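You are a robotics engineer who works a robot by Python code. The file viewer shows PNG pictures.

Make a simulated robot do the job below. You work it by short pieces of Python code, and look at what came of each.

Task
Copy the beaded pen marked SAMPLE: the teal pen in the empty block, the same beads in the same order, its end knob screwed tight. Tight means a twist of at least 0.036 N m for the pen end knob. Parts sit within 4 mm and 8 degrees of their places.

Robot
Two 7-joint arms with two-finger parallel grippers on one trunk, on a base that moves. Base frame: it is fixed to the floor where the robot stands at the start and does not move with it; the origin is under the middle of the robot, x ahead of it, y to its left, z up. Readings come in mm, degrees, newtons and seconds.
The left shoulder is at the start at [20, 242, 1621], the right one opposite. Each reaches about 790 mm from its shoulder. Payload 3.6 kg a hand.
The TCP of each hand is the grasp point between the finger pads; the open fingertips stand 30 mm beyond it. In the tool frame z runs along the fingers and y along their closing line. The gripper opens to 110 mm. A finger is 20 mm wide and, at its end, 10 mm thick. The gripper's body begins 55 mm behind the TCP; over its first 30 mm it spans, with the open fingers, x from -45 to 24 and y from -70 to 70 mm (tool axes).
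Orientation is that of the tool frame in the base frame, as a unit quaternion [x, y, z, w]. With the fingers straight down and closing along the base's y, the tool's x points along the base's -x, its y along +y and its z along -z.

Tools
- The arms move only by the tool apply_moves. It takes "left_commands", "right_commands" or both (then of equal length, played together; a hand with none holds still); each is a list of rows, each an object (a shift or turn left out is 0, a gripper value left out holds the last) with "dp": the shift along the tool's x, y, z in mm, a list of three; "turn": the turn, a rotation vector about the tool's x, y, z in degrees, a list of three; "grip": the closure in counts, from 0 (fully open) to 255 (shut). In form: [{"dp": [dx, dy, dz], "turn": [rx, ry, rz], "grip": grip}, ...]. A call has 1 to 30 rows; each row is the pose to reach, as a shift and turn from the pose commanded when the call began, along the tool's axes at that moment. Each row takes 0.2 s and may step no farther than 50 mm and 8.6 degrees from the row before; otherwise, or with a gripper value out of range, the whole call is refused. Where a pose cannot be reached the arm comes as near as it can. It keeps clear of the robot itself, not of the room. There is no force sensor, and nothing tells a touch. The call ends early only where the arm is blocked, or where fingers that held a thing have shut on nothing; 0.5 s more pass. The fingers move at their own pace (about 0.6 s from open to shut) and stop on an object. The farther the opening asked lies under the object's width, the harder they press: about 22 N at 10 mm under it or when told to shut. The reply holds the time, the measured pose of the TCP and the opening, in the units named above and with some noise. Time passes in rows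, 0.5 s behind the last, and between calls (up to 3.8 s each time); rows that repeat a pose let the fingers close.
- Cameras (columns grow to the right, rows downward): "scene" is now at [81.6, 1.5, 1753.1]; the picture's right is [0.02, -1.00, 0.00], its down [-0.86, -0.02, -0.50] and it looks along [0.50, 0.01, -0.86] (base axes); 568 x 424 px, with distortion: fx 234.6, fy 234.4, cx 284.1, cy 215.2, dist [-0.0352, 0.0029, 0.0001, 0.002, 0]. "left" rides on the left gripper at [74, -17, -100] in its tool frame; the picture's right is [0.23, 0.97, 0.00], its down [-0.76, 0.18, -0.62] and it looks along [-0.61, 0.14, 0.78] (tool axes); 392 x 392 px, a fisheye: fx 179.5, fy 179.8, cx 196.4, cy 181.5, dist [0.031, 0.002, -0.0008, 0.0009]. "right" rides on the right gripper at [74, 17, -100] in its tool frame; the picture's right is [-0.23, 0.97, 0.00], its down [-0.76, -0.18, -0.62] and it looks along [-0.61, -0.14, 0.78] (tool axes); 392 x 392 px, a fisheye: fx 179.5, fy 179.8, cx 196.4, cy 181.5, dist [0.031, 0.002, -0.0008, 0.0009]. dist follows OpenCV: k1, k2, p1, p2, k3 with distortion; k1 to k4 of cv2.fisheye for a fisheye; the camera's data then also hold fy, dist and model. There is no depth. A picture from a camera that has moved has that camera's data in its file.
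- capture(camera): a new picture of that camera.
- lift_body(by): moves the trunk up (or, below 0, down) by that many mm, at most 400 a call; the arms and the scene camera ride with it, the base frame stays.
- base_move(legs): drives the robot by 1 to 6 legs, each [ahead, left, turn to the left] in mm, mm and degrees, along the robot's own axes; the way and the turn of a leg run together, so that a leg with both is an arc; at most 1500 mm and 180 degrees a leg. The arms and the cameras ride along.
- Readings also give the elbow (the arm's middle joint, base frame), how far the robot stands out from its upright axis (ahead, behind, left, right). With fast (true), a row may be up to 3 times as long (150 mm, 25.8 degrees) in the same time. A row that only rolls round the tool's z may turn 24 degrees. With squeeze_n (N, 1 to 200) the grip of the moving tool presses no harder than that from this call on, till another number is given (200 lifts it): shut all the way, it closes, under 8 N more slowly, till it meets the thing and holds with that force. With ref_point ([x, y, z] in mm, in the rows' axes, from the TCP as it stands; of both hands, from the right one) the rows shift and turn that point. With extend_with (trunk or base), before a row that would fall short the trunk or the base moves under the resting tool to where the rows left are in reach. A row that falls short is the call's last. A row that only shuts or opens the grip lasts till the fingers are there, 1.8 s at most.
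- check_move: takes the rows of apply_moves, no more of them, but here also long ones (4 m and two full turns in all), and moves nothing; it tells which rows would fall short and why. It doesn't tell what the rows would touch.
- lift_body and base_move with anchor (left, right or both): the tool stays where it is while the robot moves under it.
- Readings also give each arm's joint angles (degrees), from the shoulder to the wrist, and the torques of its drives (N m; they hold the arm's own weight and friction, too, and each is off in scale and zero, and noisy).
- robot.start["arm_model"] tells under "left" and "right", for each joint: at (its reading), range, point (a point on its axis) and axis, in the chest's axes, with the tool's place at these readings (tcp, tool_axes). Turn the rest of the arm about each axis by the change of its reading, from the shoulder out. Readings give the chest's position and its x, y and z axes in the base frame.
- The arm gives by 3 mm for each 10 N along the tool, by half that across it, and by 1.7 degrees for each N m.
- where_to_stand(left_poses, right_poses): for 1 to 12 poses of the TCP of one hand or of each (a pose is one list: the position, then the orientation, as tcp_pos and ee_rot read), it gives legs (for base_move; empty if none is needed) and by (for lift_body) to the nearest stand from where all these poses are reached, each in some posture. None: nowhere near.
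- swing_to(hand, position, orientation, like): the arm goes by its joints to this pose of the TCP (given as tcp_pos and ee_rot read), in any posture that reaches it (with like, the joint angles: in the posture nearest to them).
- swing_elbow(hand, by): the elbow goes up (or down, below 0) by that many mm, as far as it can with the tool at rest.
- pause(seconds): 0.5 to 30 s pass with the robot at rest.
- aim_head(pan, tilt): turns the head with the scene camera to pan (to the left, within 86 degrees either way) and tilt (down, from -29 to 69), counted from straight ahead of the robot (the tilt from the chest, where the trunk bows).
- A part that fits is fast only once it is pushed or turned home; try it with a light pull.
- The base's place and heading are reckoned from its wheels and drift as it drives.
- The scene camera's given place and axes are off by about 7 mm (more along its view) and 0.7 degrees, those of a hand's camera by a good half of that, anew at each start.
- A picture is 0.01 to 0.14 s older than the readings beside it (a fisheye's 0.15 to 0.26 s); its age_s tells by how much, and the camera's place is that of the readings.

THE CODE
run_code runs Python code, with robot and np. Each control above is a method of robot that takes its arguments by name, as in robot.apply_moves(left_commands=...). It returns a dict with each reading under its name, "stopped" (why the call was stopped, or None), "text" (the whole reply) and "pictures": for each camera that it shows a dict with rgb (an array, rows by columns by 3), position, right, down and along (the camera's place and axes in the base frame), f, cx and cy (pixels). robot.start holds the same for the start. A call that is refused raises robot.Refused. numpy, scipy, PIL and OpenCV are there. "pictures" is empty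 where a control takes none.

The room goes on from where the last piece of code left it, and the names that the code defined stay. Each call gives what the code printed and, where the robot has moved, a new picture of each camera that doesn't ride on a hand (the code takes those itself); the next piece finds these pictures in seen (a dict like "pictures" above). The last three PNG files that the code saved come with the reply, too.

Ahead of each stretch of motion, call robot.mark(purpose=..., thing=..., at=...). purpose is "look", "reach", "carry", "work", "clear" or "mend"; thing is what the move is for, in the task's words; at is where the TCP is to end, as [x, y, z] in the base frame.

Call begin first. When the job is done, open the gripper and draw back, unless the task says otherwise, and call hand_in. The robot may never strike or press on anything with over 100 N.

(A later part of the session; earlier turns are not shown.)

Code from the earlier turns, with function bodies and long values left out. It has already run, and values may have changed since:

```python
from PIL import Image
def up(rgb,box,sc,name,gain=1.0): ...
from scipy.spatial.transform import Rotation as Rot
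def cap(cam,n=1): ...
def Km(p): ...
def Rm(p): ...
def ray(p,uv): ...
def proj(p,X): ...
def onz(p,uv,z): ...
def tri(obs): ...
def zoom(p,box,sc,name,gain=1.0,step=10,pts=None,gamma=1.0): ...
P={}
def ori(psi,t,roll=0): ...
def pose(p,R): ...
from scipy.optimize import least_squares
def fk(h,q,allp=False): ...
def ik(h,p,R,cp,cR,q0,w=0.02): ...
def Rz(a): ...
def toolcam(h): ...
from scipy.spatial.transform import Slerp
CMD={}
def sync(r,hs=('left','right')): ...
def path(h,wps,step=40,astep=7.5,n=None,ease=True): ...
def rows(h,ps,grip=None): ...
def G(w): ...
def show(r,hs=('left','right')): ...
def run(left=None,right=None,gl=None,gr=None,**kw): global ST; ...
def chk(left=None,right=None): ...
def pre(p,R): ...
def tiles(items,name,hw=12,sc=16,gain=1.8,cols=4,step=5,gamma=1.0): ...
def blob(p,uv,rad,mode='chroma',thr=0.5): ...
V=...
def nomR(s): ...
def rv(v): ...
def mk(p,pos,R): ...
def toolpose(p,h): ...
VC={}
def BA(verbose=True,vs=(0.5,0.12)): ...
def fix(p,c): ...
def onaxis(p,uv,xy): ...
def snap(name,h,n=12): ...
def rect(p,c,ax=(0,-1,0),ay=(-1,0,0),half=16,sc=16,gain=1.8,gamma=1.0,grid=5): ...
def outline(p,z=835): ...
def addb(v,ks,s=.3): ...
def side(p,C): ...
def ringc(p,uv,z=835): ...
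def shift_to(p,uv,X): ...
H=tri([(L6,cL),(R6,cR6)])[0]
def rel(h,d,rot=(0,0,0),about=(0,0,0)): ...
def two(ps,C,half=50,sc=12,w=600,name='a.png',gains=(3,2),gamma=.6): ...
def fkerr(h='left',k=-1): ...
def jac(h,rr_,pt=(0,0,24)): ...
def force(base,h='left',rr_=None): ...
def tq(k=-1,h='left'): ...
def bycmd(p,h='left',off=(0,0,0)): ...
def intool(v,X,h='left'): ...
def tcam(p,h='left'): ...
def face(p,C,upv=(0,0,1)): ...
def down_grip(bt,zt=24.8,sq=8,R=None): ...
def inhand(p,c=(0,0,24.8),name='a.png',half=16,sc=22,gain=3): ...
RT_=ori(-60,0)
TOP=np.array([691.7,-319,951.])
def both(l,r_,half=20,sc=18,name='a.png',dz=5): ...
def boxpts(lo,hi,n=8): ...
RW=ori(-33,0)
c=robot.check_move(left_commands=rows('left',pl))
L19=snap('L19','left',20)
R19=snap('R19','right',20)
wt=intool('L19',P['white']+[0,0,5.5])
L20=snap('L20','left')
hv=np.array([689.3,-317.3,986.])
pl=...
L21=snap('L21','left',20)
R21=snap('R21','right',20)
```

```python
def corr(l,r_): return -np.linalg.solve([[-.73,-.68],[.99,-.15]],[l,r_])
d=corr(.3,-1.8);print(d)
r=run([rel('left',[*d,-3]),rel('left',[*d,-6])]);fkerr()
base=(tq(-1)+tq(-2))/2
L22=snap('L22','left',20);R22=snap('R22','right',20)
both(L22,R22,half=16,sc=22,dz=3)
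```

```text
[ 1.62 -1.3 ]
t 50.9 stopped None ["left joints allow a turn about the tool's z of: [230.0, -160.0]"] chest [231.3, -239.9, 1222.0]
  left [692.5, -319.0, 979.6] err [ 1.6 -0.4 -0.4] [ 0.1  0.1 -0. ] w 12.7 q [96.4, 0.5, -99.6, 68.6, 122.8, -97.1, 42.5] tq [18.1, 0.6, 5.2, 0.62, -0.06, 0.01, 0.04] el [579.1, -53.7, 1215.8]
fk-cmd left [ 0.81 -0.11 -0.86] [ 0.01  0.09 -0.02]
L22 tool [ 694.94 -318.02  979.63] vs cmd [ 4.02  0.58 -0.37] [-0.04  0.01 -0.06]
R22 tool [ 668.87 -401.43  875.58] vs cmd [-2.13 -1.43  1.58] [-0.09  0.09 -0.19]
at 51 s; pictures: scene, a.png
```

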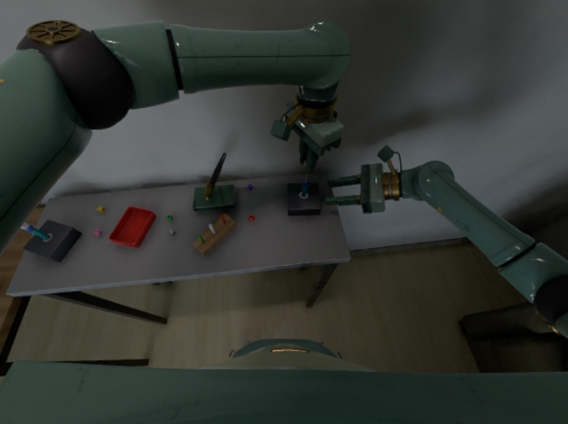

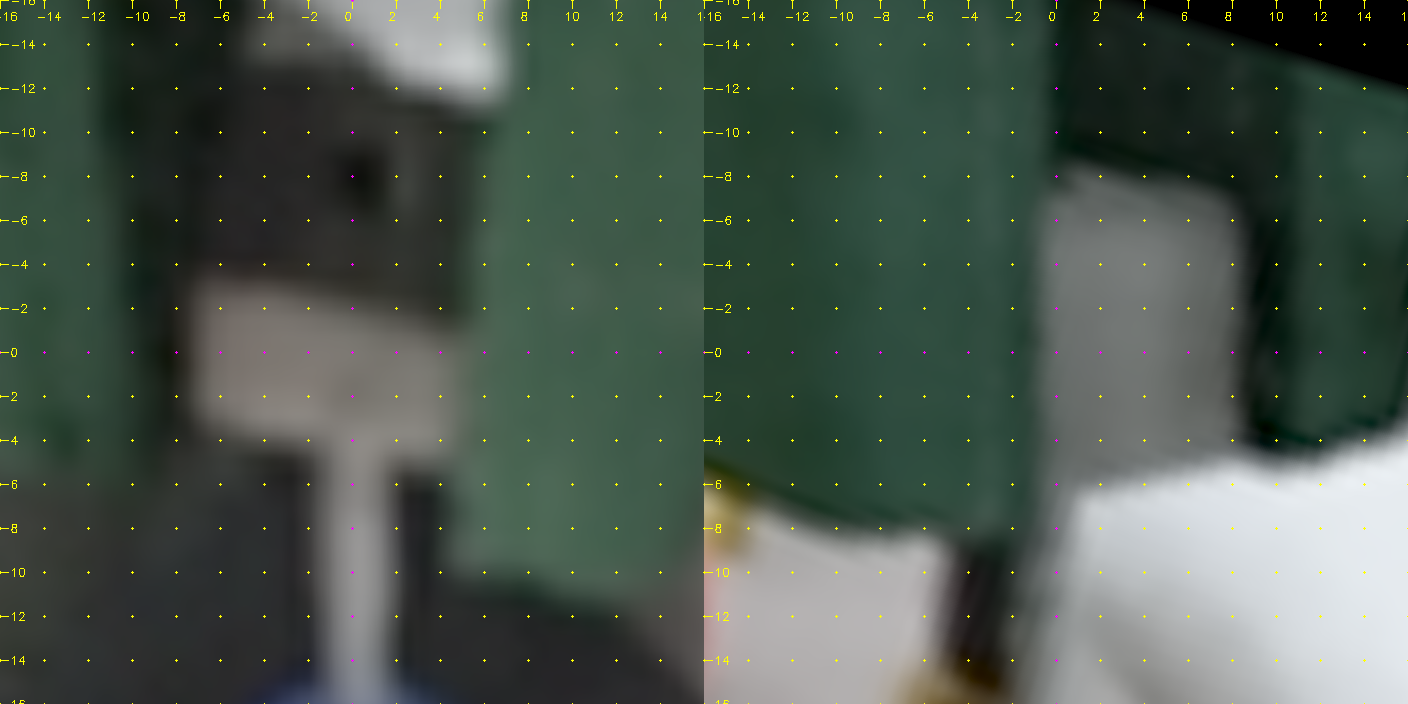

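```python
R22b=snap('R22b','right',10);print(np.abs(R22b['rgb']-R22['rgb'])[0:60,130:200].mean(),np.abs(R22b['rgb']-R22['rgb'])[0:60,130:200].max())
ab=(-.9,0,23.5)
zs=[2,5,10,17,25,33,41,48,53,54.5];an=[0,0,0,3,8,13,18,23,26,26]
r=run([rel('left',[0,0,-z],(0,0,-a),ab) for z,a in zip(zs,an)]);fkerr();print('F',force(base))
L23=snap('L23','left',20);R23=snap('R23','right',20)
zoom(L23,(130,70,270,215),6,'l.png',2.2,gamma=.7)
two([R23],H+[0,0,60],half=45,sc=10,w=600,name='r.png',gains=(2,))
```

```text
R22b tool [ 668.87 -401.43  875.58] vs cmd [-2.13 -1.43  1.58] [-0.09  0.09 -0.19]
0.32621825 1.5
t 53.2 stopped None ["left joints allow a turn about the tool's z of: [190.0, -180.0]"] chest [231.1, -239.9, 1222.1]
  left [691.6, -316.9, 925.5] err [0.3 1.6 0. ] [ 0.2 -0.2  0.1] w 12.7 q [88.9, 0.0, -98.8, 66.3, 114.2, -94.3, 15.0] tq [17.82, -0.06, 5.03, 1.32, -0.11, 0.01, 0.07] el [576.6, -55.9, 1175.8]
fk-cmd left [-0.34  1.28 -0.3 ] [ 0.12 -0.36  0.19]
F [-1.23  0.17 -0.09]
L23 tool [ 691.76 -317.4   924.28] vs cmd [ 0.45  1.08 -1.22] [ 0.11 -0.3   0.09]
R23 tool [ 668.79 -401.44  875.57] vs cmd [-2.21 -1.44  1.57] [-0.09  0.08 -0.18]
at 53 s; pictures: scene, l.png, r.png
```

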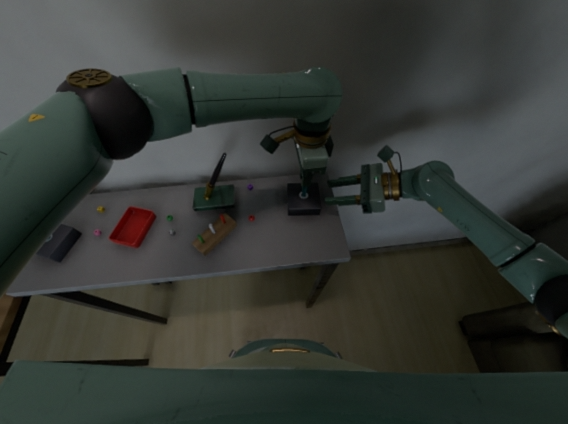

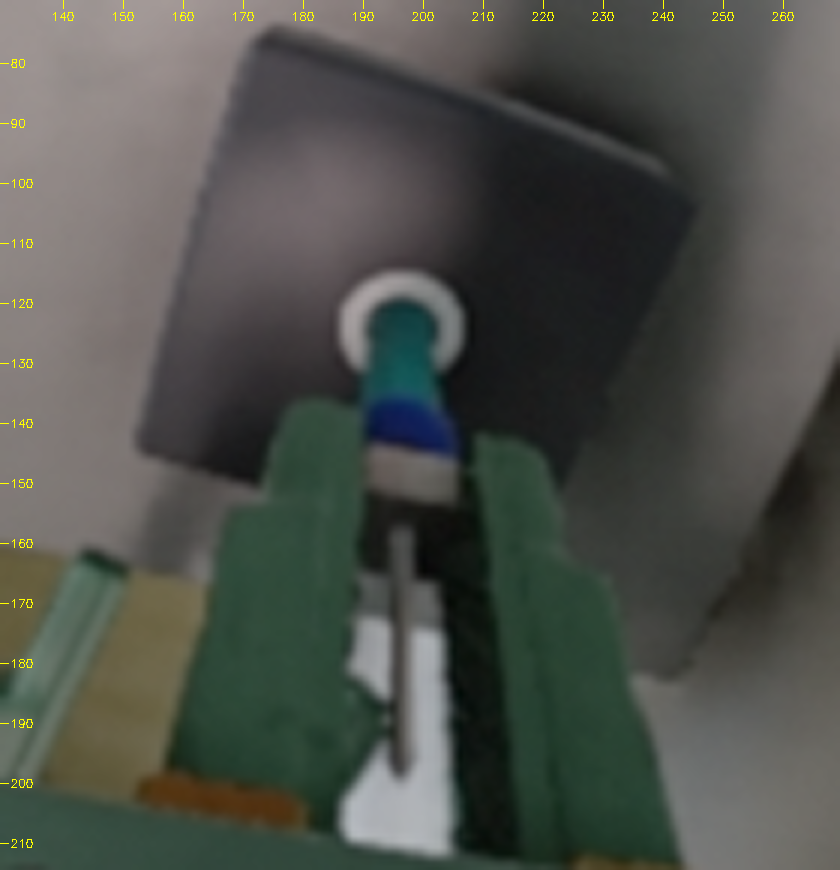

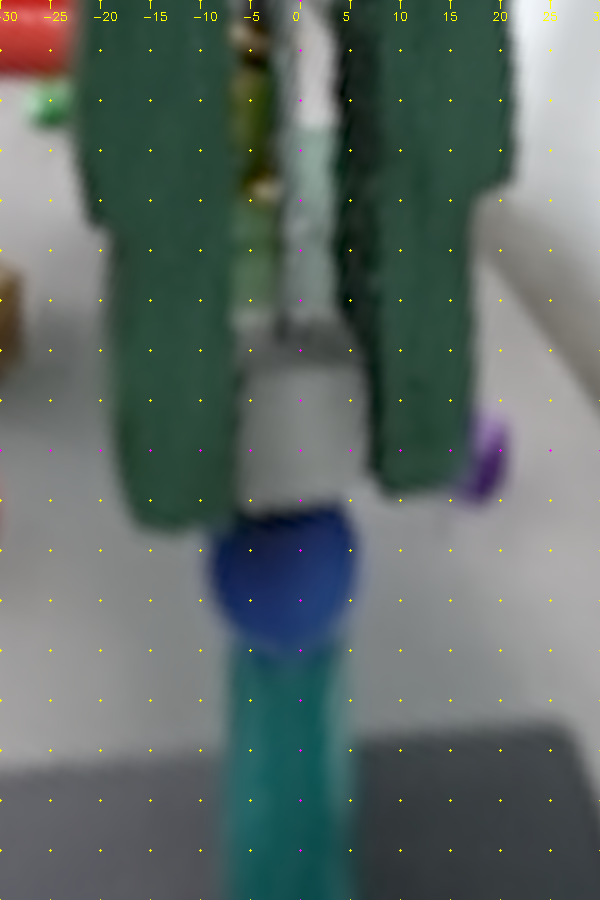

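```python
robot.mark(purpose='clear',thing='white bead',at=[688,-280,936])
r=run([rel('left',[0,0,-.3])],gl=G(30))
RP_=ori(-50,0)
pl=path('left',[([688.5,-284,936],CMD['left'][1]),([635,-200,952],ori(-78,0)),([605,-50,945],ori(-66,0)),([622,160,900],ori(-52,0)),([632,214,868],RP_),([632.3,216,850],RP_)],step=42,astep=6)
c=robot.check_move(left_commands=rows('left',pl));print(c['text'],len(pl))
if 'every row' in c['text']:
    robot.mark(purpose='reach',thing='pink bead',at=[633,217,831])
    r=run(pl);fkerr()
    L24=snap('L24','left',20);R24=snap('R24','right',20)
    zoom(L24,(0,0,392,260),3,'l.png',2.2,gamma=.7,step=20,pts=proj(L24,[P['pink'],P['yellow']]))
    two([R24],H+[0,0,70],half=50,sc=9,w=500,name='r.png',gains=(1.6,))
```

```text
t 53.9 stopped None ["left joints allow a turn about the tool's z of: [190.0, -180.0]"] chest [231.2, -240.0, 1222.1]
  left [691.8, -318.3, 925.5] err [0.5 0.2 0.3] [0.2 0.2 0.1] w 30.5 q [88.8, -0.5, -98.6, 65.3, 114.9, -94.7, 14.5] tq [17.8, -0.65, 4.97, 0.93, -0.1, -0.06, 0.08] el [575.5, -57.4, 1174.0]
every row is in reach 15
t 57.3 stopped None ["left joints allow a turn about the tool's z of: [160.0, -180.0]"] chest [231.4, -239.8, 1221.9]
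  left [631.8, 218.0, 848.8] err [-0.5  2.  -1.2] [-0.   0.3 -0.2] w 30.5 q [84.1, 76.4, -108.5, 92.5, 104.4, -70.1, -7.8] tq [10.38, 2.9, 4.77, 1.12, -0.1, 0.0, 0.06] el [395.5, 283.6, 1188.5]
fk-cmd left [-0.53  0.5  -0.05] [ 0.12  0.24 -0.22]
L24 tool [633.75 216.22 850.04] vs cmd [1.45 0.22 0.04] [ 0.06  0.2  -0.11]
R24 tool [ 669.01 -401.47  875.75] vs cmd [-1.99 -1.47  1.75] [-0.11  0.08 -0.2 ]
at 57 s; pictures: scene, l.png, r.png
```

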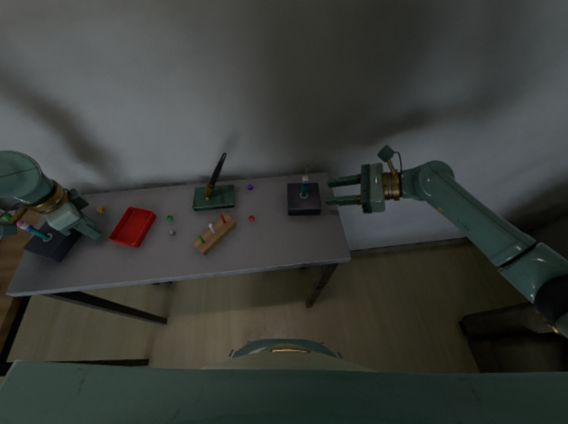

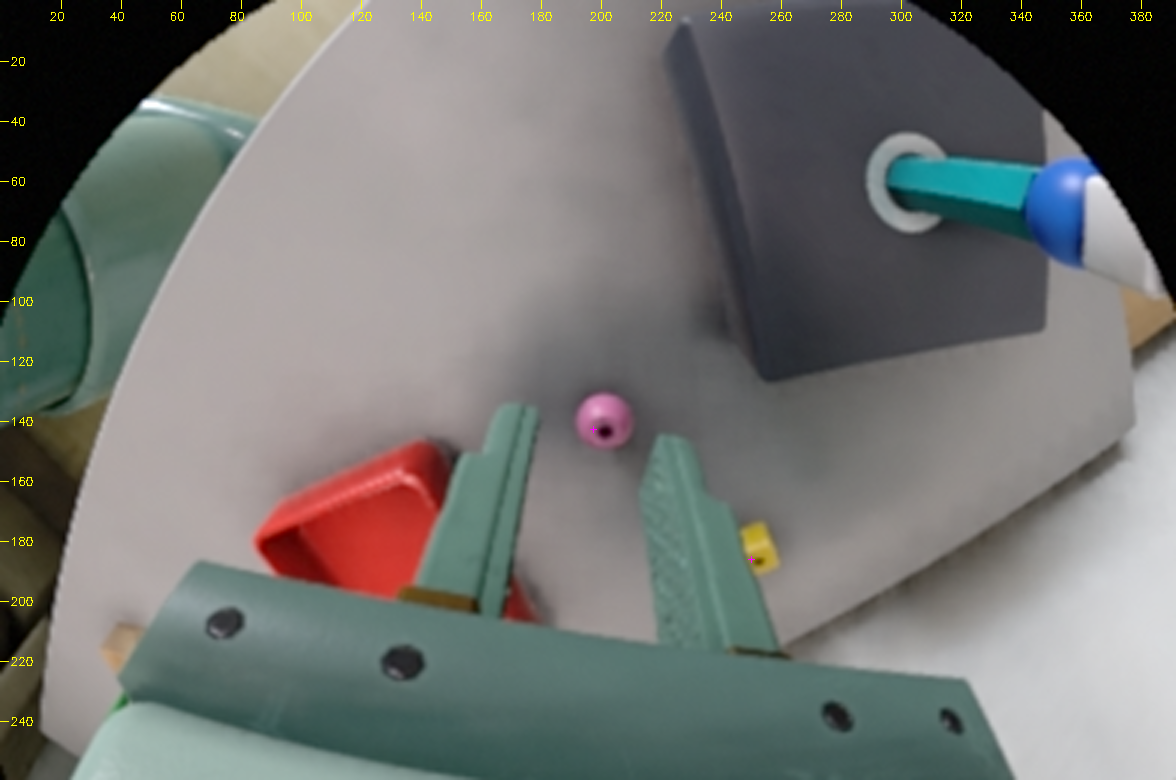

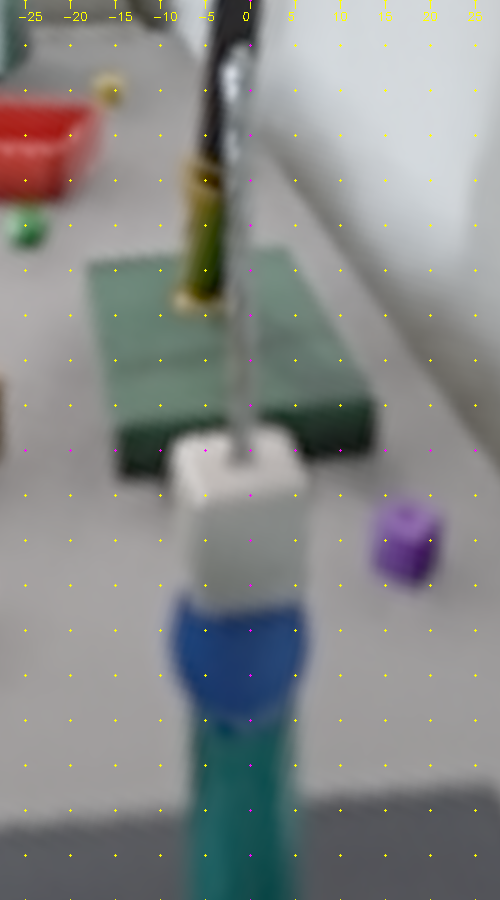

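```python
L24b=snap('L24b','left',20)
for p in(L24,L24b):
    uv=proj(p,P['pink']);c,rr=blob(p,uv,9.5);c,rr=blob(p,c,9.5);print(c,rr,p['age_s'],onz(tcam(p),c,850-805.7))
bt=onz(tcam(L24b),c,850-805.7)
t=tcam(L24b);a=rect(t,bt,*face(t,bt,(0,0,-1)),half=14,sc=20,gain=2,gamma=.7,grid=2)
Image.fromarray(np.hstack([a,rect(L24b,P['yellow']+[0,0,6],half=14,sc=20,gain=2,grid=2)])).save('a.png')
```

```text
L24b tool [633.75 216.22 850.04] vs cmd [1.45 0.22 0.04] [ 0.06  0.2  -0.11]
[200.85 139.82] 9.616081423136515 0.221 [ 3.29  2.75 44.3 ]
[200.84 139.82] 9.625645164836547 0.221 [ 3.29  2.75 44.3 ]
at 57 s; pictures: a.png
```

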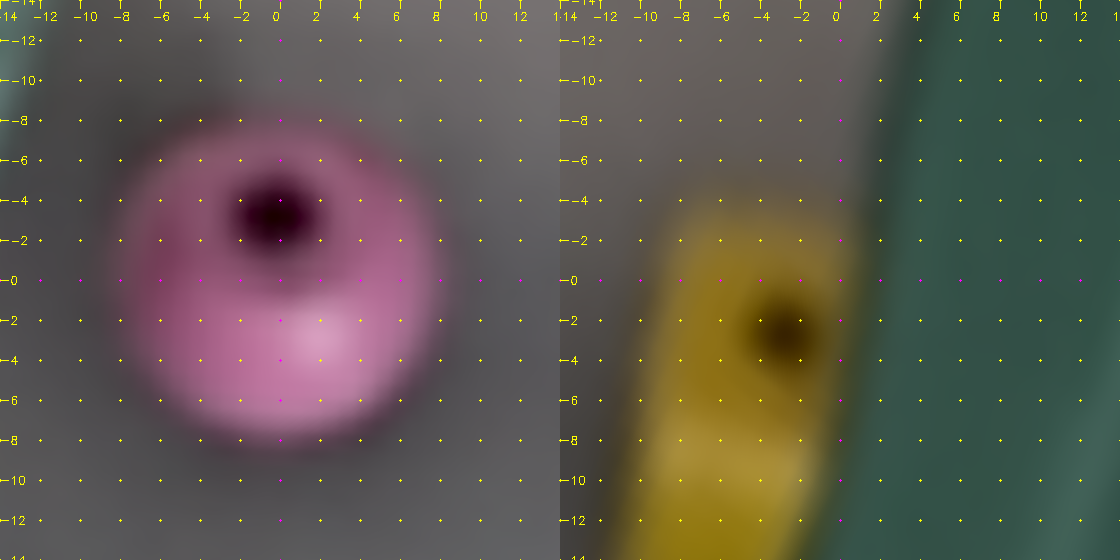

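```python
def pnp_t(p,obs):
    f=lambda d:np.concatenate([proj(mk(p,p['position']+d,Rm(p)),X)-uv for X,uv in obs])
    r=least_squares(f,np.zeros(3));print('shift',r.x,'res',r.fun);return mk(p,p['position']+r.x,Rm(p))
cs=np.array([303,60.4]);cy=proj(L24b,P['yellow']+[-2.7,2.8,6])
q=pnp_t(L24b,[(P['pink'],c),(P['yellow']+[0,0,6],cy),(P['shole']*[1,1,0]+[0,0,835.3],cs)])
print([(k,V[k][0]['age_s']) for k in('L4','L6','L7','L13','L15','R15','L19','L21','R21')])
VC['L24c']=q;b_=intool('L24c',P['pink']);print(b_,onz(tcam(q),c,b_[2]))
Image.fromarray(np.hstack([rect(q,P['shole']*[1,1,0]+[0,0,835.3],half=14,sc=14,gain=2,grid=2)]+[rect(p,P['yellow']+[0,0,6],half=14,sc=14,gain=2,grid=2) for p in(q,VC['L4'],VC['L5'])])).save('a.png')
```

```text
shift [-1.96 -2.22  5.36] res [-0.12  0.39  0.2  -0.34 -0.02 -0.08]
[('L4', 0.221), ('L6', 0.223), ('L7', 0.218), ('L13', 0.21), ('L15', 0.234), ('R15', 0.182), ('L19', 0.217), ('L21', 0.207), ('R21', 0.189)]
[ 1.01  3.26 48.43] [ 1.41  3.28 48.43]
at 57 s; pictures: a.png
```

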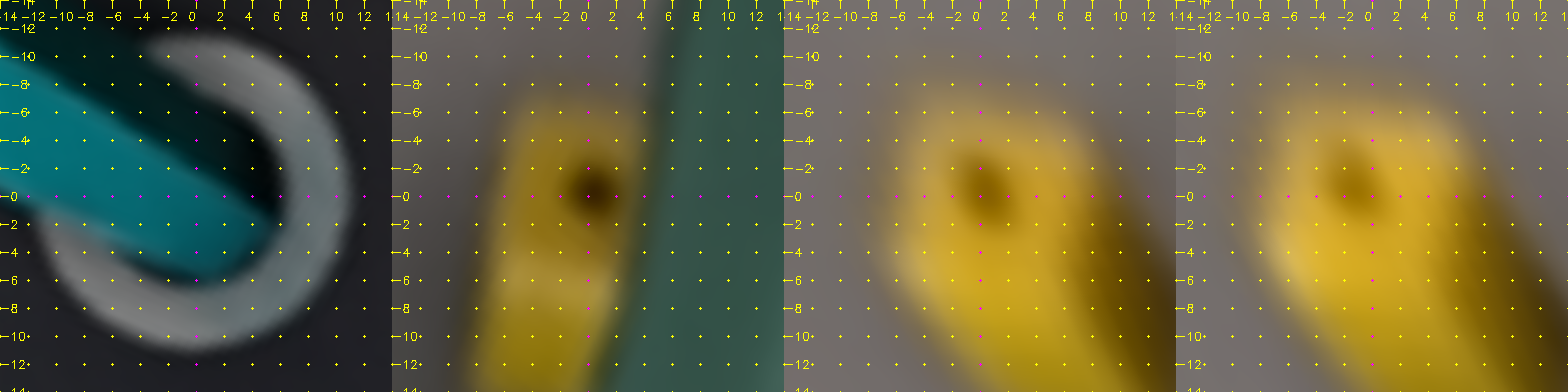

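```python
def spath(h,wps,step=40,astep=7.5,tail=(.6,.22,.02)):
    pts=[CMD[h]]+[(np.array(p,float),R) for p,R in wps]
    L=[max(np.linalg.norm(b[0]-a[0])/step,np.degrees(Rot.from_matrix(a[1].T@b[1]).magnitude())/astep,1e-6) for a,b in zip(pts[:-1],pts[1:])]
    s=np.r_[0,np.cumsum(L)];n=max(0,int(np.ceil(s[-1]-.5-sum(tail))))
    w=np.r_[.5,np.ones(n),tail];u=np.clip(np.cumsum(w)/w.sum()*s[-1],0,s[-1])
    sl=Slerp(s,Rot.from_matrix(np.array([q[1] for q in pts])));PP=np.array([q[0] for q in pts])
    return [(np.array([np.interp(x,s,PP[:,i]) for i in range(3)]),sl(x).as_matrix()) for x in u]
r=down_grip(RP_.T@np.array([1.6,2.1,-44.2]),zt=24.8)
L25=snap('L25','left');inhand(L25,gain=2)
```

```text
t 60.4 stopped None ["left joints allow a turn about the tool's z of: [160.0, -180.0]"] chest [231.1, -239.7, 1221.9]
  left [633.4, 218.2, 831.7] err [-0.5  0.1  1.1] [ 0.1 -0.  -0.2] w 14.0 q [81.4, 74.7, -108.6, 89.9, 103.3, -66.4, -9.6] tq [9.31, 3.83, 4.36, 0.95, -0.03, -0.08, 0.03] el [397.1, 282.7, 1180.5]
L25 tool [634.67 218.29 831.42] vs cmd [0.77 0.19 0.82] [-0.   -0.11 -0.14]
at 60 s; pictures: scene, a.png
```

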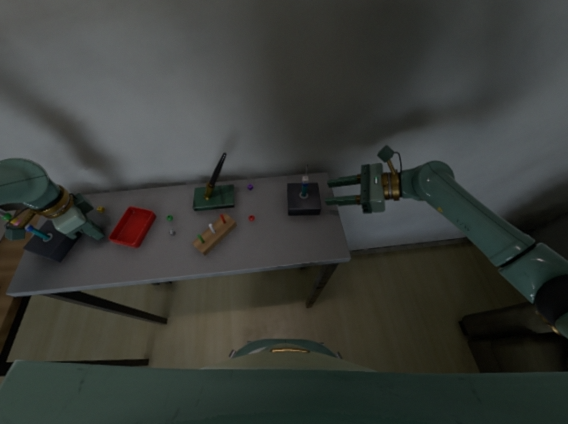

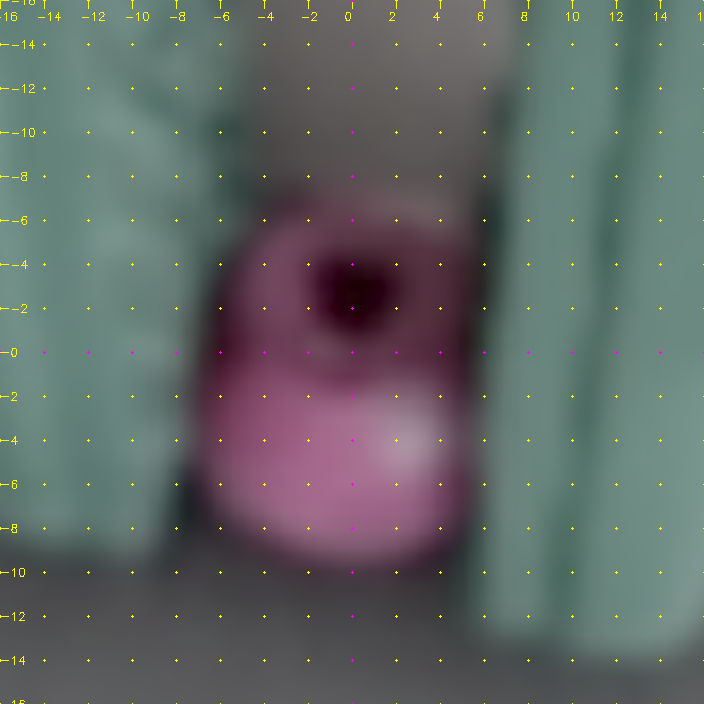

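```python
hv=np.array([690.7,-319.9,986.])
pl=spath('left',[(CMD['left'][0]+[0,-3,35],RP_),([625,160,910],RP_),([612,-20,965],ori(-54,0)),([630,-200,998],RT_),([680,-303,1003],RT_),(hv+[0,0,10],RT_),(hv,RT_)],step=42)
c=robot.check_move(left_commands=rows('left',pl));print(c['text'],len(pl))
robot.mark(purpose='carry',thing='pink bead',at=[691,-320,939])
r=run(pl);fkerr();base=tq()
L26=snap('L26','left',20);R26=snap('R26','right',20)
both(L26,R26,half=16,sc=22,dz=3)
```

```text
every row is in reach 18
t 64.4 stopped None ["left joints allow a turn about the tool's z of: [230.0, -160.0]"] chest [232.2, -239.2, 1219.9]
  left [690.9, -319.7, 986.3] err [0.2 0.2 0.3] [ 0.1 -0.1 -0.2] w 14.0 q [97.7, 0.4, -99.7, 69.1, 123.9, -97.6, 43.0] tq [17.64, 0.95, 5.18, 0.56, -0.12, 0.01, 0.06] el [581.7, -52.6, 1218.9]
fk-cmd left [0.81 0.59 0.08] [ 0.12 -0.14 -0.2 ]
L26 tool [ 691.83 -319.55  986.92] vs cmd [1.13 0.35 0.92] [ 0.17  0.01 -0.18]
R26 tool [ 668.79 -401.62  875.58] vs cmd [-2.21 -1.62  1.58] [-0.08  0.08 -0.19]
at 64 s; pictures: scene, a.png
```

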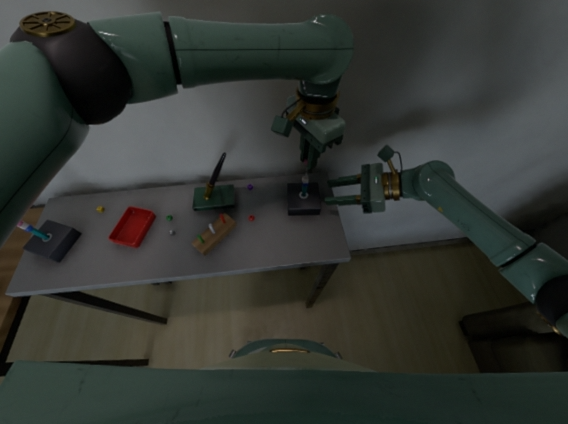

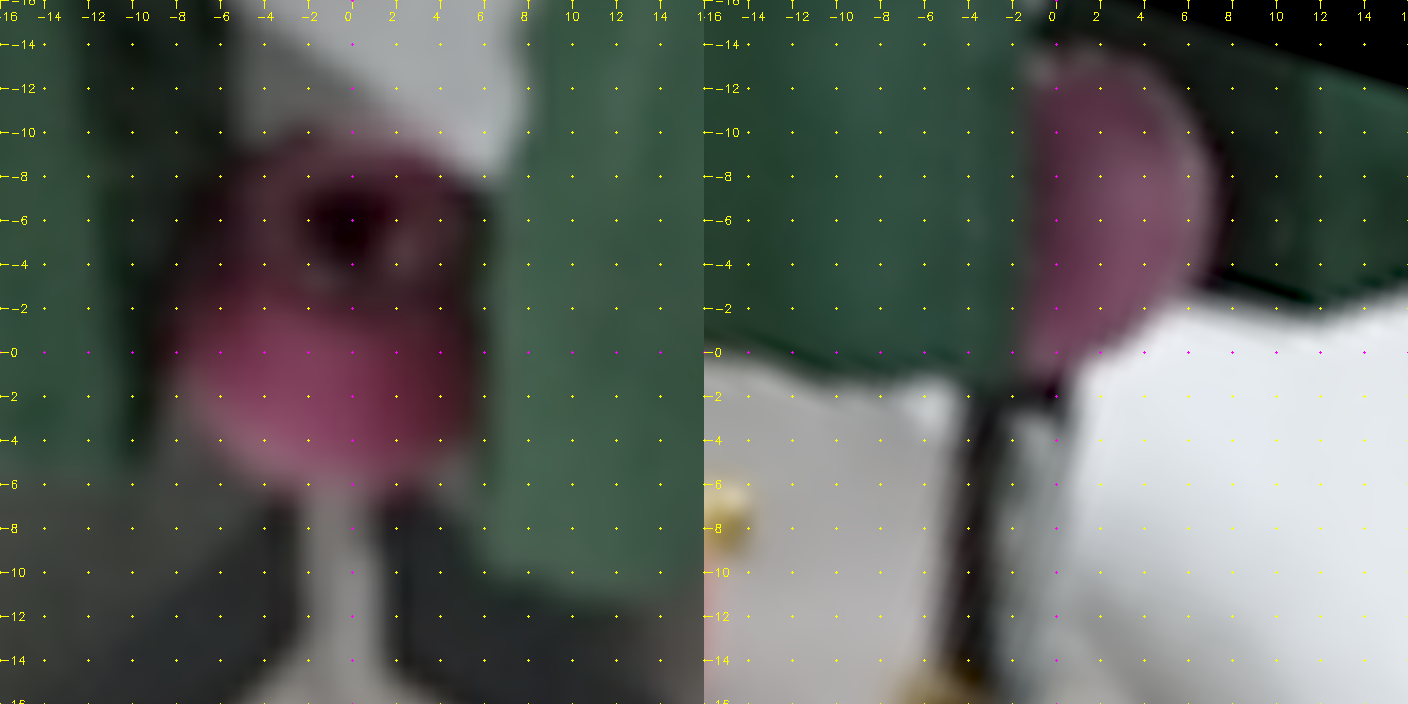

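```python
r=run([rel('left',[.1,.3,-z]) for z in(1.5,3.5,6,9)]);F=force(base);print('F',F)
if abs(F[2])<1.6:
    r=run([rel('left',[0,0,-z]) for z in(4,11,20,29,35,37.7,38)]);print('F',force(base))
L27=snap('L27','left',20);R27=snap('R27','right',20)
zoom(L27,(130,70,270,215),6,'l.png',2.2,gamma=.7)
two([R27],H+[0,0,70],half=45,sc=10,w=600,name='r.png',gains=(2,))
```

```text
t 65.5 stopped None ["left joints allow a turn about the tool's z of: [230.0, -160.0]"] chest [232.3, -239.1, 1219.9]
  left [691.6, -319.6, 977.0] err [ 0.8 -0.   0. ] [ 0.1 -0.1 -0.2] w 14.0 q [96.6, 0.3, -100.1, 68.9, 122.6, -96.7, 42.7] tq [18.0, 0.09, 5.17, 0.45, -0.08, -0.02, 0.03] el [580.8, -54.4, 1210.8]
F [ 0.02 -0.21  0.11]
t 67.3 stopped None ["left joints allow a turn about the tool's z of: [220.0, -160.0]"] chest [232.3, -239.0, 1219.9]
  left [691.7, -317.6, 937.9] err [ 0.9  2.  -1.1] [ 0.1 -0.1 -0.2] w 14.0 q [92.3, -0.2, -101.1, 67.0, 117.9, -93.5, 40.7] tq [17.64, 0.34, 5.18, 0.57, -0.06, 0.0, -0.01] el [578.8, -57.3, 1186.6]
F [-0.19 -0.19 -0.07]
L27 tool [ 691.54 -318.42  939.62] vs cmd [0.74 1.18 0.62] [ 0.13 -0.16 -0.18]
R27 tool [ 668.87 -401.53  875.48] vs cmd [-2.13 -1.53  1.48] [-0.09  0.09 -0.19]
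at 67 s; pictures: scene, l.png, r.png
```

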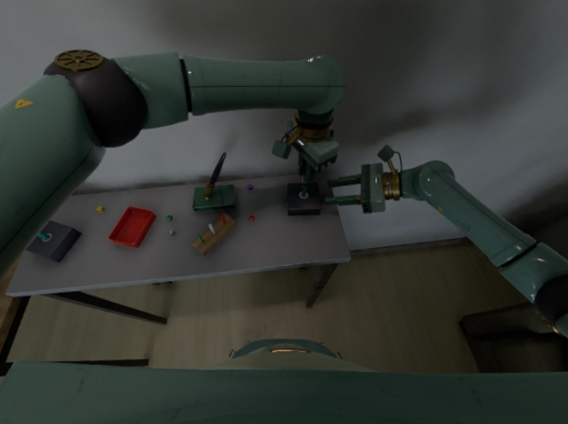

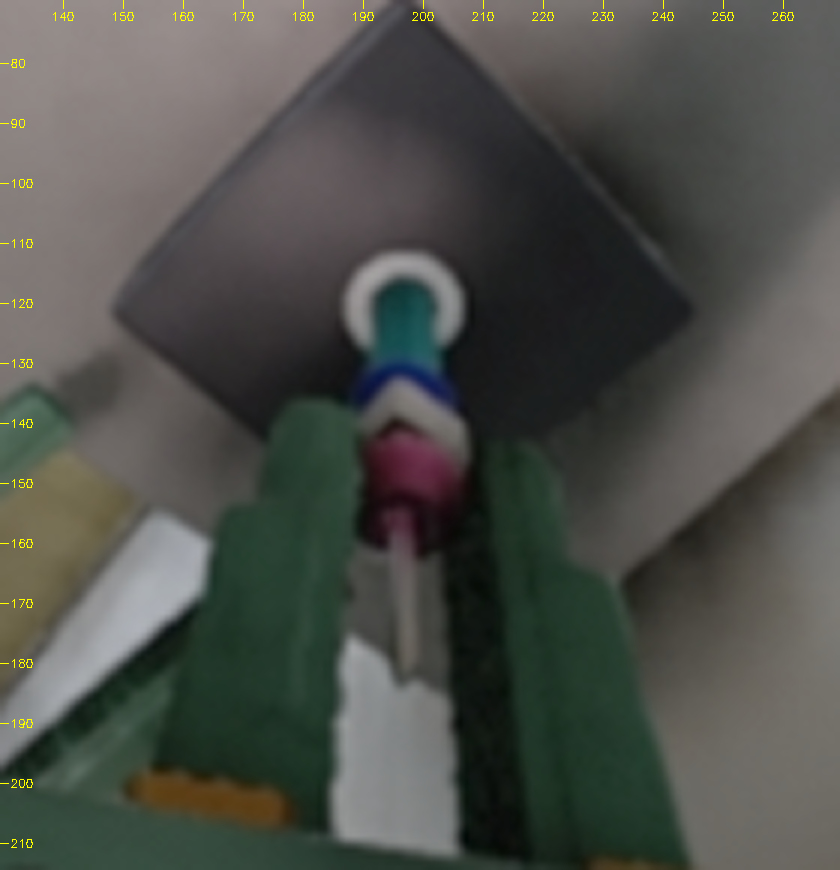

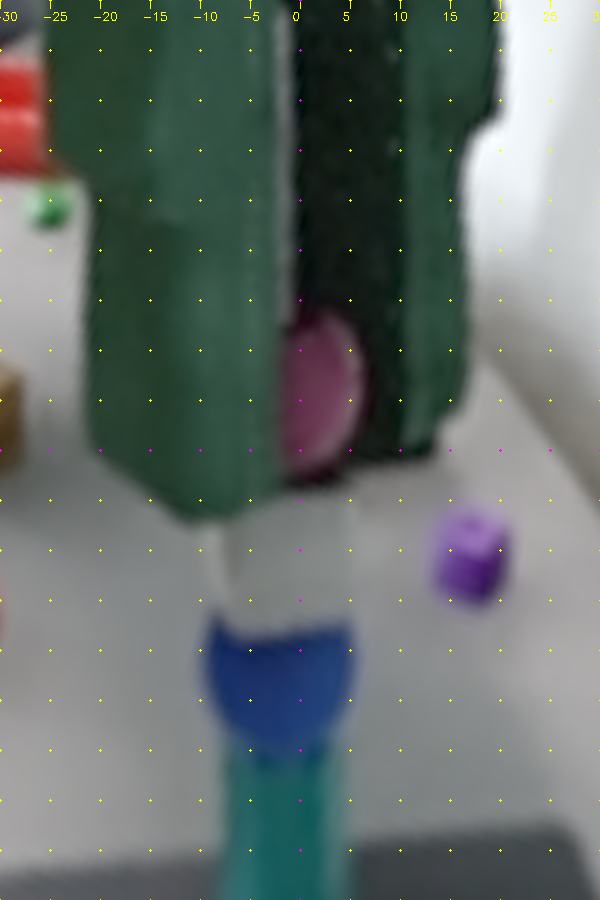

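```python
robot.mark(purpose='clear',thing='pink bead',at=[673,-289,948])
r=run([rel('left',[0,0,-.5])],gl=G(30))
RY=ori(-9,0)
pl=spath('left',[([674,-290.6,948],RT_),([630,-200,958],ori(-54,0)),([615,-50,950],ori(-38,0)),([680,170,905],ori(-14,0)),([702,229,870],RY),([704.3,233,850],RY)],step=42,astep=6)
c=robot.check_move(left_commands=rows('left',pl));print(c['text'],len(pl))
if 'every row' in c['text']:
    robot.mark(purpose='reach',thing='yellow bead',at=[704,233,831])
    r=run(pl);fkerr()
    L28=snap('L28','left',20);R28=snap('R28','right',20)
    zoom(L28,(0,0,392,260),3,'l.png',2.2,gamma=.7,step=20,pts=proj(L28,[P['shole'],P['yellow']]))
    two([R28],H+[0,0,70],half=50,sc=9,w=500,name='r.png',gains=(1.6,))
    Image.fromarray(rect(tcam(L28),[0,0,38],(0,-1,0),(1,0,0),half=14,sc=24,gain=2,grid=2)).save('a.png')
```

```text
t 68.0 stopped None ["left joints allow a turn about the tool's z of: [220.0, -160.0]"] chest [232.3, -239.1, 1219.9]
  left [692.5, -317.6, 938.9] err [1.7 2.  0.4] [ 0.1 -0.1 -0.2] w 29.7 q [92.2, -0.3, -101.0, 66.7, 117.9, -93.5, 40.5] tq [18.01, -0.25, 5.02, 0.81, -0.05, -0.05, 0.04] el [576.2, -59.8, 1189.0]
every row is in reach 18
t 72.0 stopped None ["left joints allow a turn about the tool's z of: [190.0, -160.0]"] chest [231.6, -239.0, 1221.5]
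  left [705.6, 234.9, 850.6] err [1.3 1.9 0.6] [ 0.2  0.1 -0.1] w 29.7 q [84.1, 64.6, -106.7, 71.0, 114.2, -72.6, 22.4] tq [13.19, 3.34, 4.41, 0.32, -0.12, 0.01, 0.07] el [449.8, 256.6, 1176.5]
fk-cmd left [0.19 1.11 1.15] [ 0.15  0.05 -0.14]
L28 tool [706.47 234.01 850.95] vs cmd [2.17 1.01 0.95] [ 0.22  0.05 -0.15]
R28 tool [ 668.7  -401.27  875.66] vs cmd [-2.3  -1.27  1.66] [-0.11  0.08 -0.19]
at 72 s; pictures: scene, l.png, r.png, a.png
```

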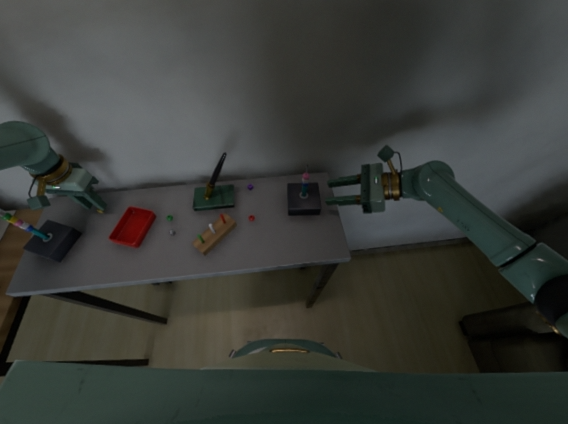

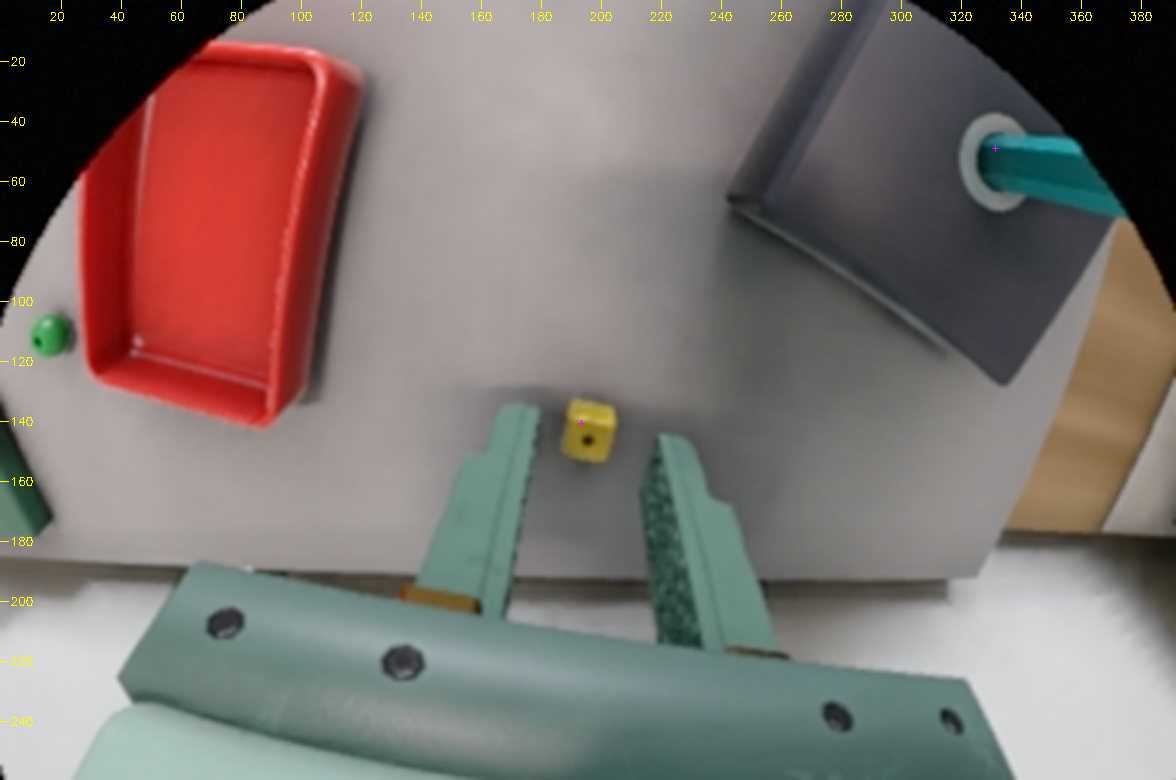

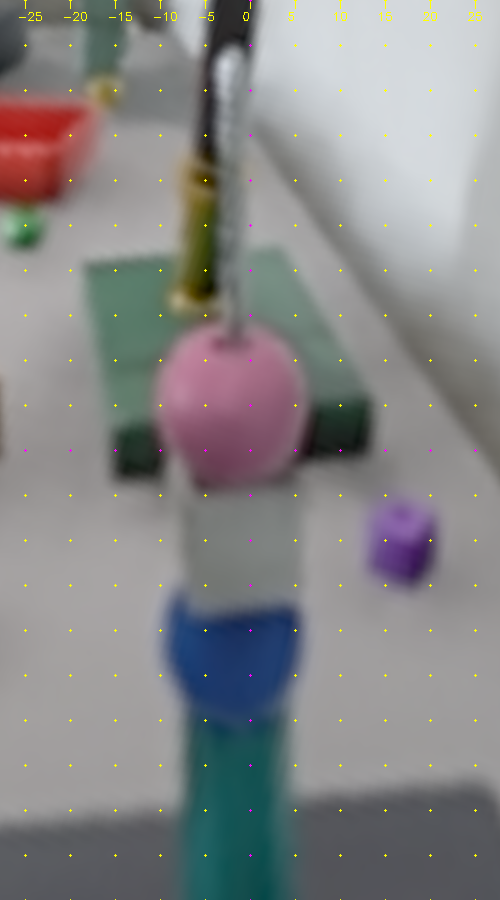

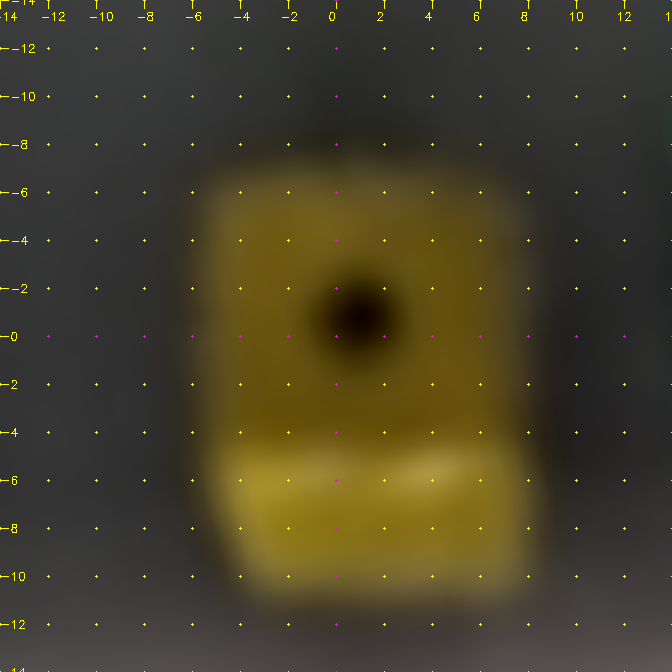

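```python
r=down_grip([-.8,-1.0,44.5],zt=25.2,R=ori(-8,0))
L29=snap('L29','left');inhand(L29,(0,0,25.6),gain=2)
```

```text
t 74.9 stopped None ["left joints allow a turn about the tool's z of: [190.0, -160.0]"] chest [231.8, -239.0, 1221.1]
  left [704.1, 232.9, 831.2] err [-0.8  1.   0.5] [ 0.1 -0.1  0.2] w 12.8 q [83.2, 62.7, -109.4, 68.7, 114.6, -68.5, 21.6] tq [13.08, 2.62, 4.38, -0.32, 0.03, -0.12, -0.01] el [456.0, 250.3, 1170.7]
L29 tool [705.74 232.55 831.89] vs cmd [0.8  0.66 1.19] [ 0.21 -0.12  0.19]
at 75 s; pictures: scene, a.png
```

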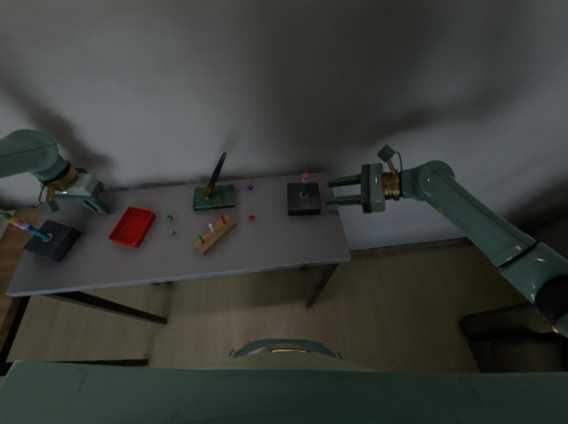

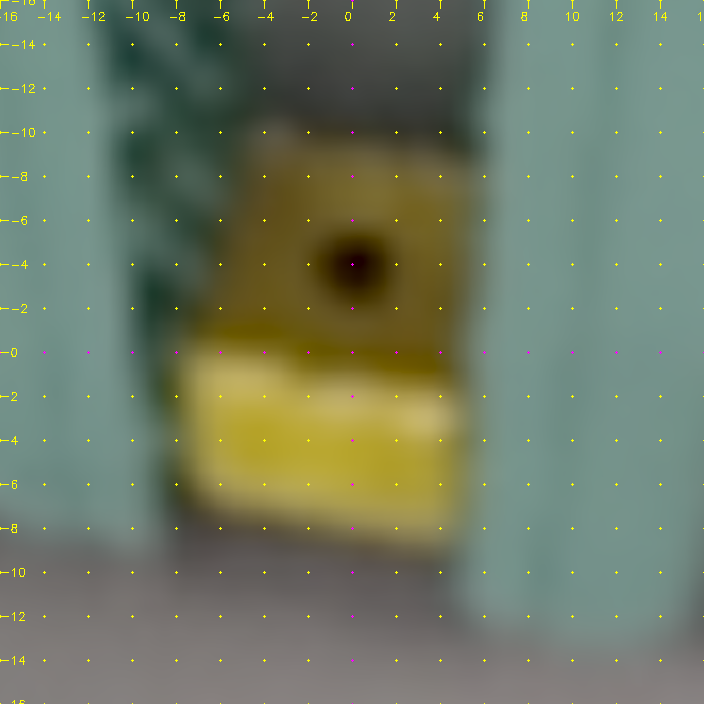

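```python
hv=np.array([690.2,-318.9,985.5])
pl=spath('left',[(CMD['left'][0]+[-1,-3,35],CMD['left'][1]),([680,170,912],ori(-14,0)),([615,-20,965],ori(-36,0)),([630,-200,998],ori(-54,0)),([680,-303,1003],RT_),(hv+[0,0,10],RT_),(hv,RT_)],step=42)
c=robot.check_move(left_commands=rows('left',pl));print(c['text'],len(pl))
robot.mark(purpose='carry',thing='yellow bead',at=[690,-319,951])
r=run(pl);fkerr();base=tq()
L30=snap('L30','left',20);R30=snap('R30','right',20)
both(L30,R30,half=16,sc=22,dz=3)
```

```text
every row is in reach 19
t 79.1 stopped None ["left joints allow a turn about the tool's z of: [230.0, -160.0]"] chest [231.7, -239.4, 1221.3]
  left [691.7, -317.4, 984.4] err [ 1.5  1.5 -1.1] [0.1 0.1 0.3] w 12.8 q [97.4, 0.7, -99.7, 69.4, 123.7, -97.4, 43.3] tq [17.98, 0.89, 5.31, 0.57, -0.1, 0.02, 0.06] el [581.3, -54.4, 1213.8]
fk-cmd left [ 0.23  0.77 -0.37] [0.04 0.04 0.18]
L30 tool [ 691.85 -318.01  984.77] vs cmd [ 1.65  0.89 -0.73] [0.01 0.03 0.18]
R30 tool [ 668.79 -401.62  875.58] vs cmd [-2.21 -1.62  1.58] [-0.08  0.08 -0.19]
at 79 s; pictures: scene, a.png
```

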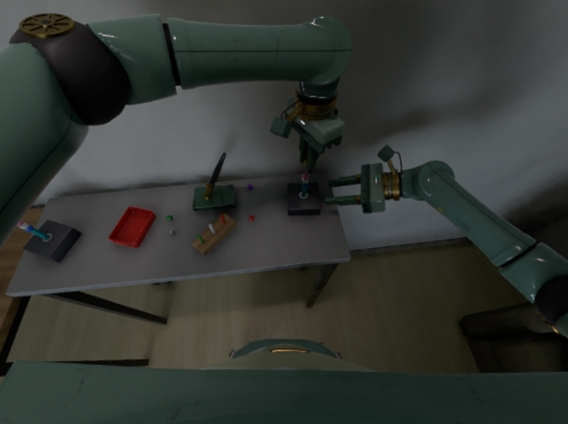

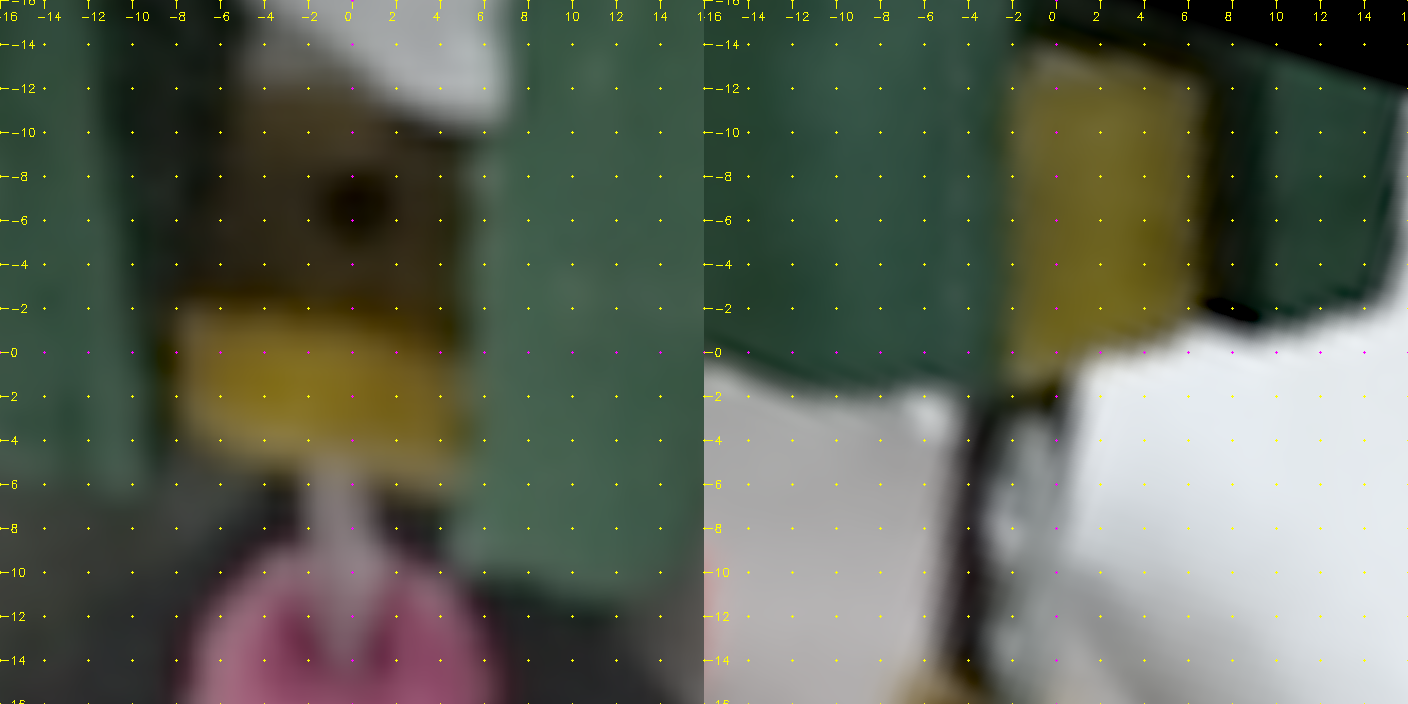

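```python
d=corr(.5,-.7);print(d)
r=run([rel('left',[*d,-z]) for z in(.7,2.5,5.5,8.5)]);F=force(base);print('F',F)
if abs(F[2])<1.6:
    r=run([rel('left',[0,0,-z],(0,0,-a),(-.4,0,25)) for z,a in zip((3,8,14,19,23,24.8,25),(1,6,12,19,24,26,26))]);print('F',force(base))
L31=snap('L31','left',20);R31=snap('R31','right',20)
zoom(L31,(130,70,270,215),6,'l.png',2.2,gamma=.7)
two([R31],H+[0,0,80],half=45,sc=10,w=600,name='r.png',gains=(2,))
```

```text
[ 0.7  -0.02]
t 80.1 stopped None ["left joints allow a turn about the tool's z of: [230.0, -160.0]"] chest [231.9, -239.3, 1221.3]
  left [690.7, -318.0, 976.7] err [-0.2  0.9 -0.3] [-0.1  0.1  0.3] w 12.8 q [96.5, 0.6, -99.9, 68.9, 122.6, -96.7, 42.9] tq [17.87, 0.02, 5.25, 0.32, -0.06, -0.03, 0.02] el [577.5, -53.9, 1210.1]
F [ 0.25 -0.35 -0.45]
t 81.7 stopped None ["left joints allow a turn about the tool's z of: [200.0, -180.0]"] chest [231.8, -239.3, 1221.3]
  left [690.6, -318.3, 952.2] err [-0.5  0.6  0.2] [ 0.1 -0.1 -0. ] w 12.8 q [91.1, 0.5, -96.5, 67.7, 117.1, -98.3, 17.0] tq [17.67, 0.35, 5.39, 0.91, 0.04, -0.13, 0.02] el [579.3, -53.4, 1185.4]
F [-1.28  0.61  0.66]
L31 tool [ 693.11 -319.06  953.69] vs cmd [ 2.04 -0.19  1.69] [ 0.04 -0.09  0.03]
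R31 tool [ 668.87 -401.53  875.48] vs cmd [-2.13 -1.53  1.48] [-0.09  0.09 -0.19]
at 82 s; pictures: scene, l.png, r.png
```

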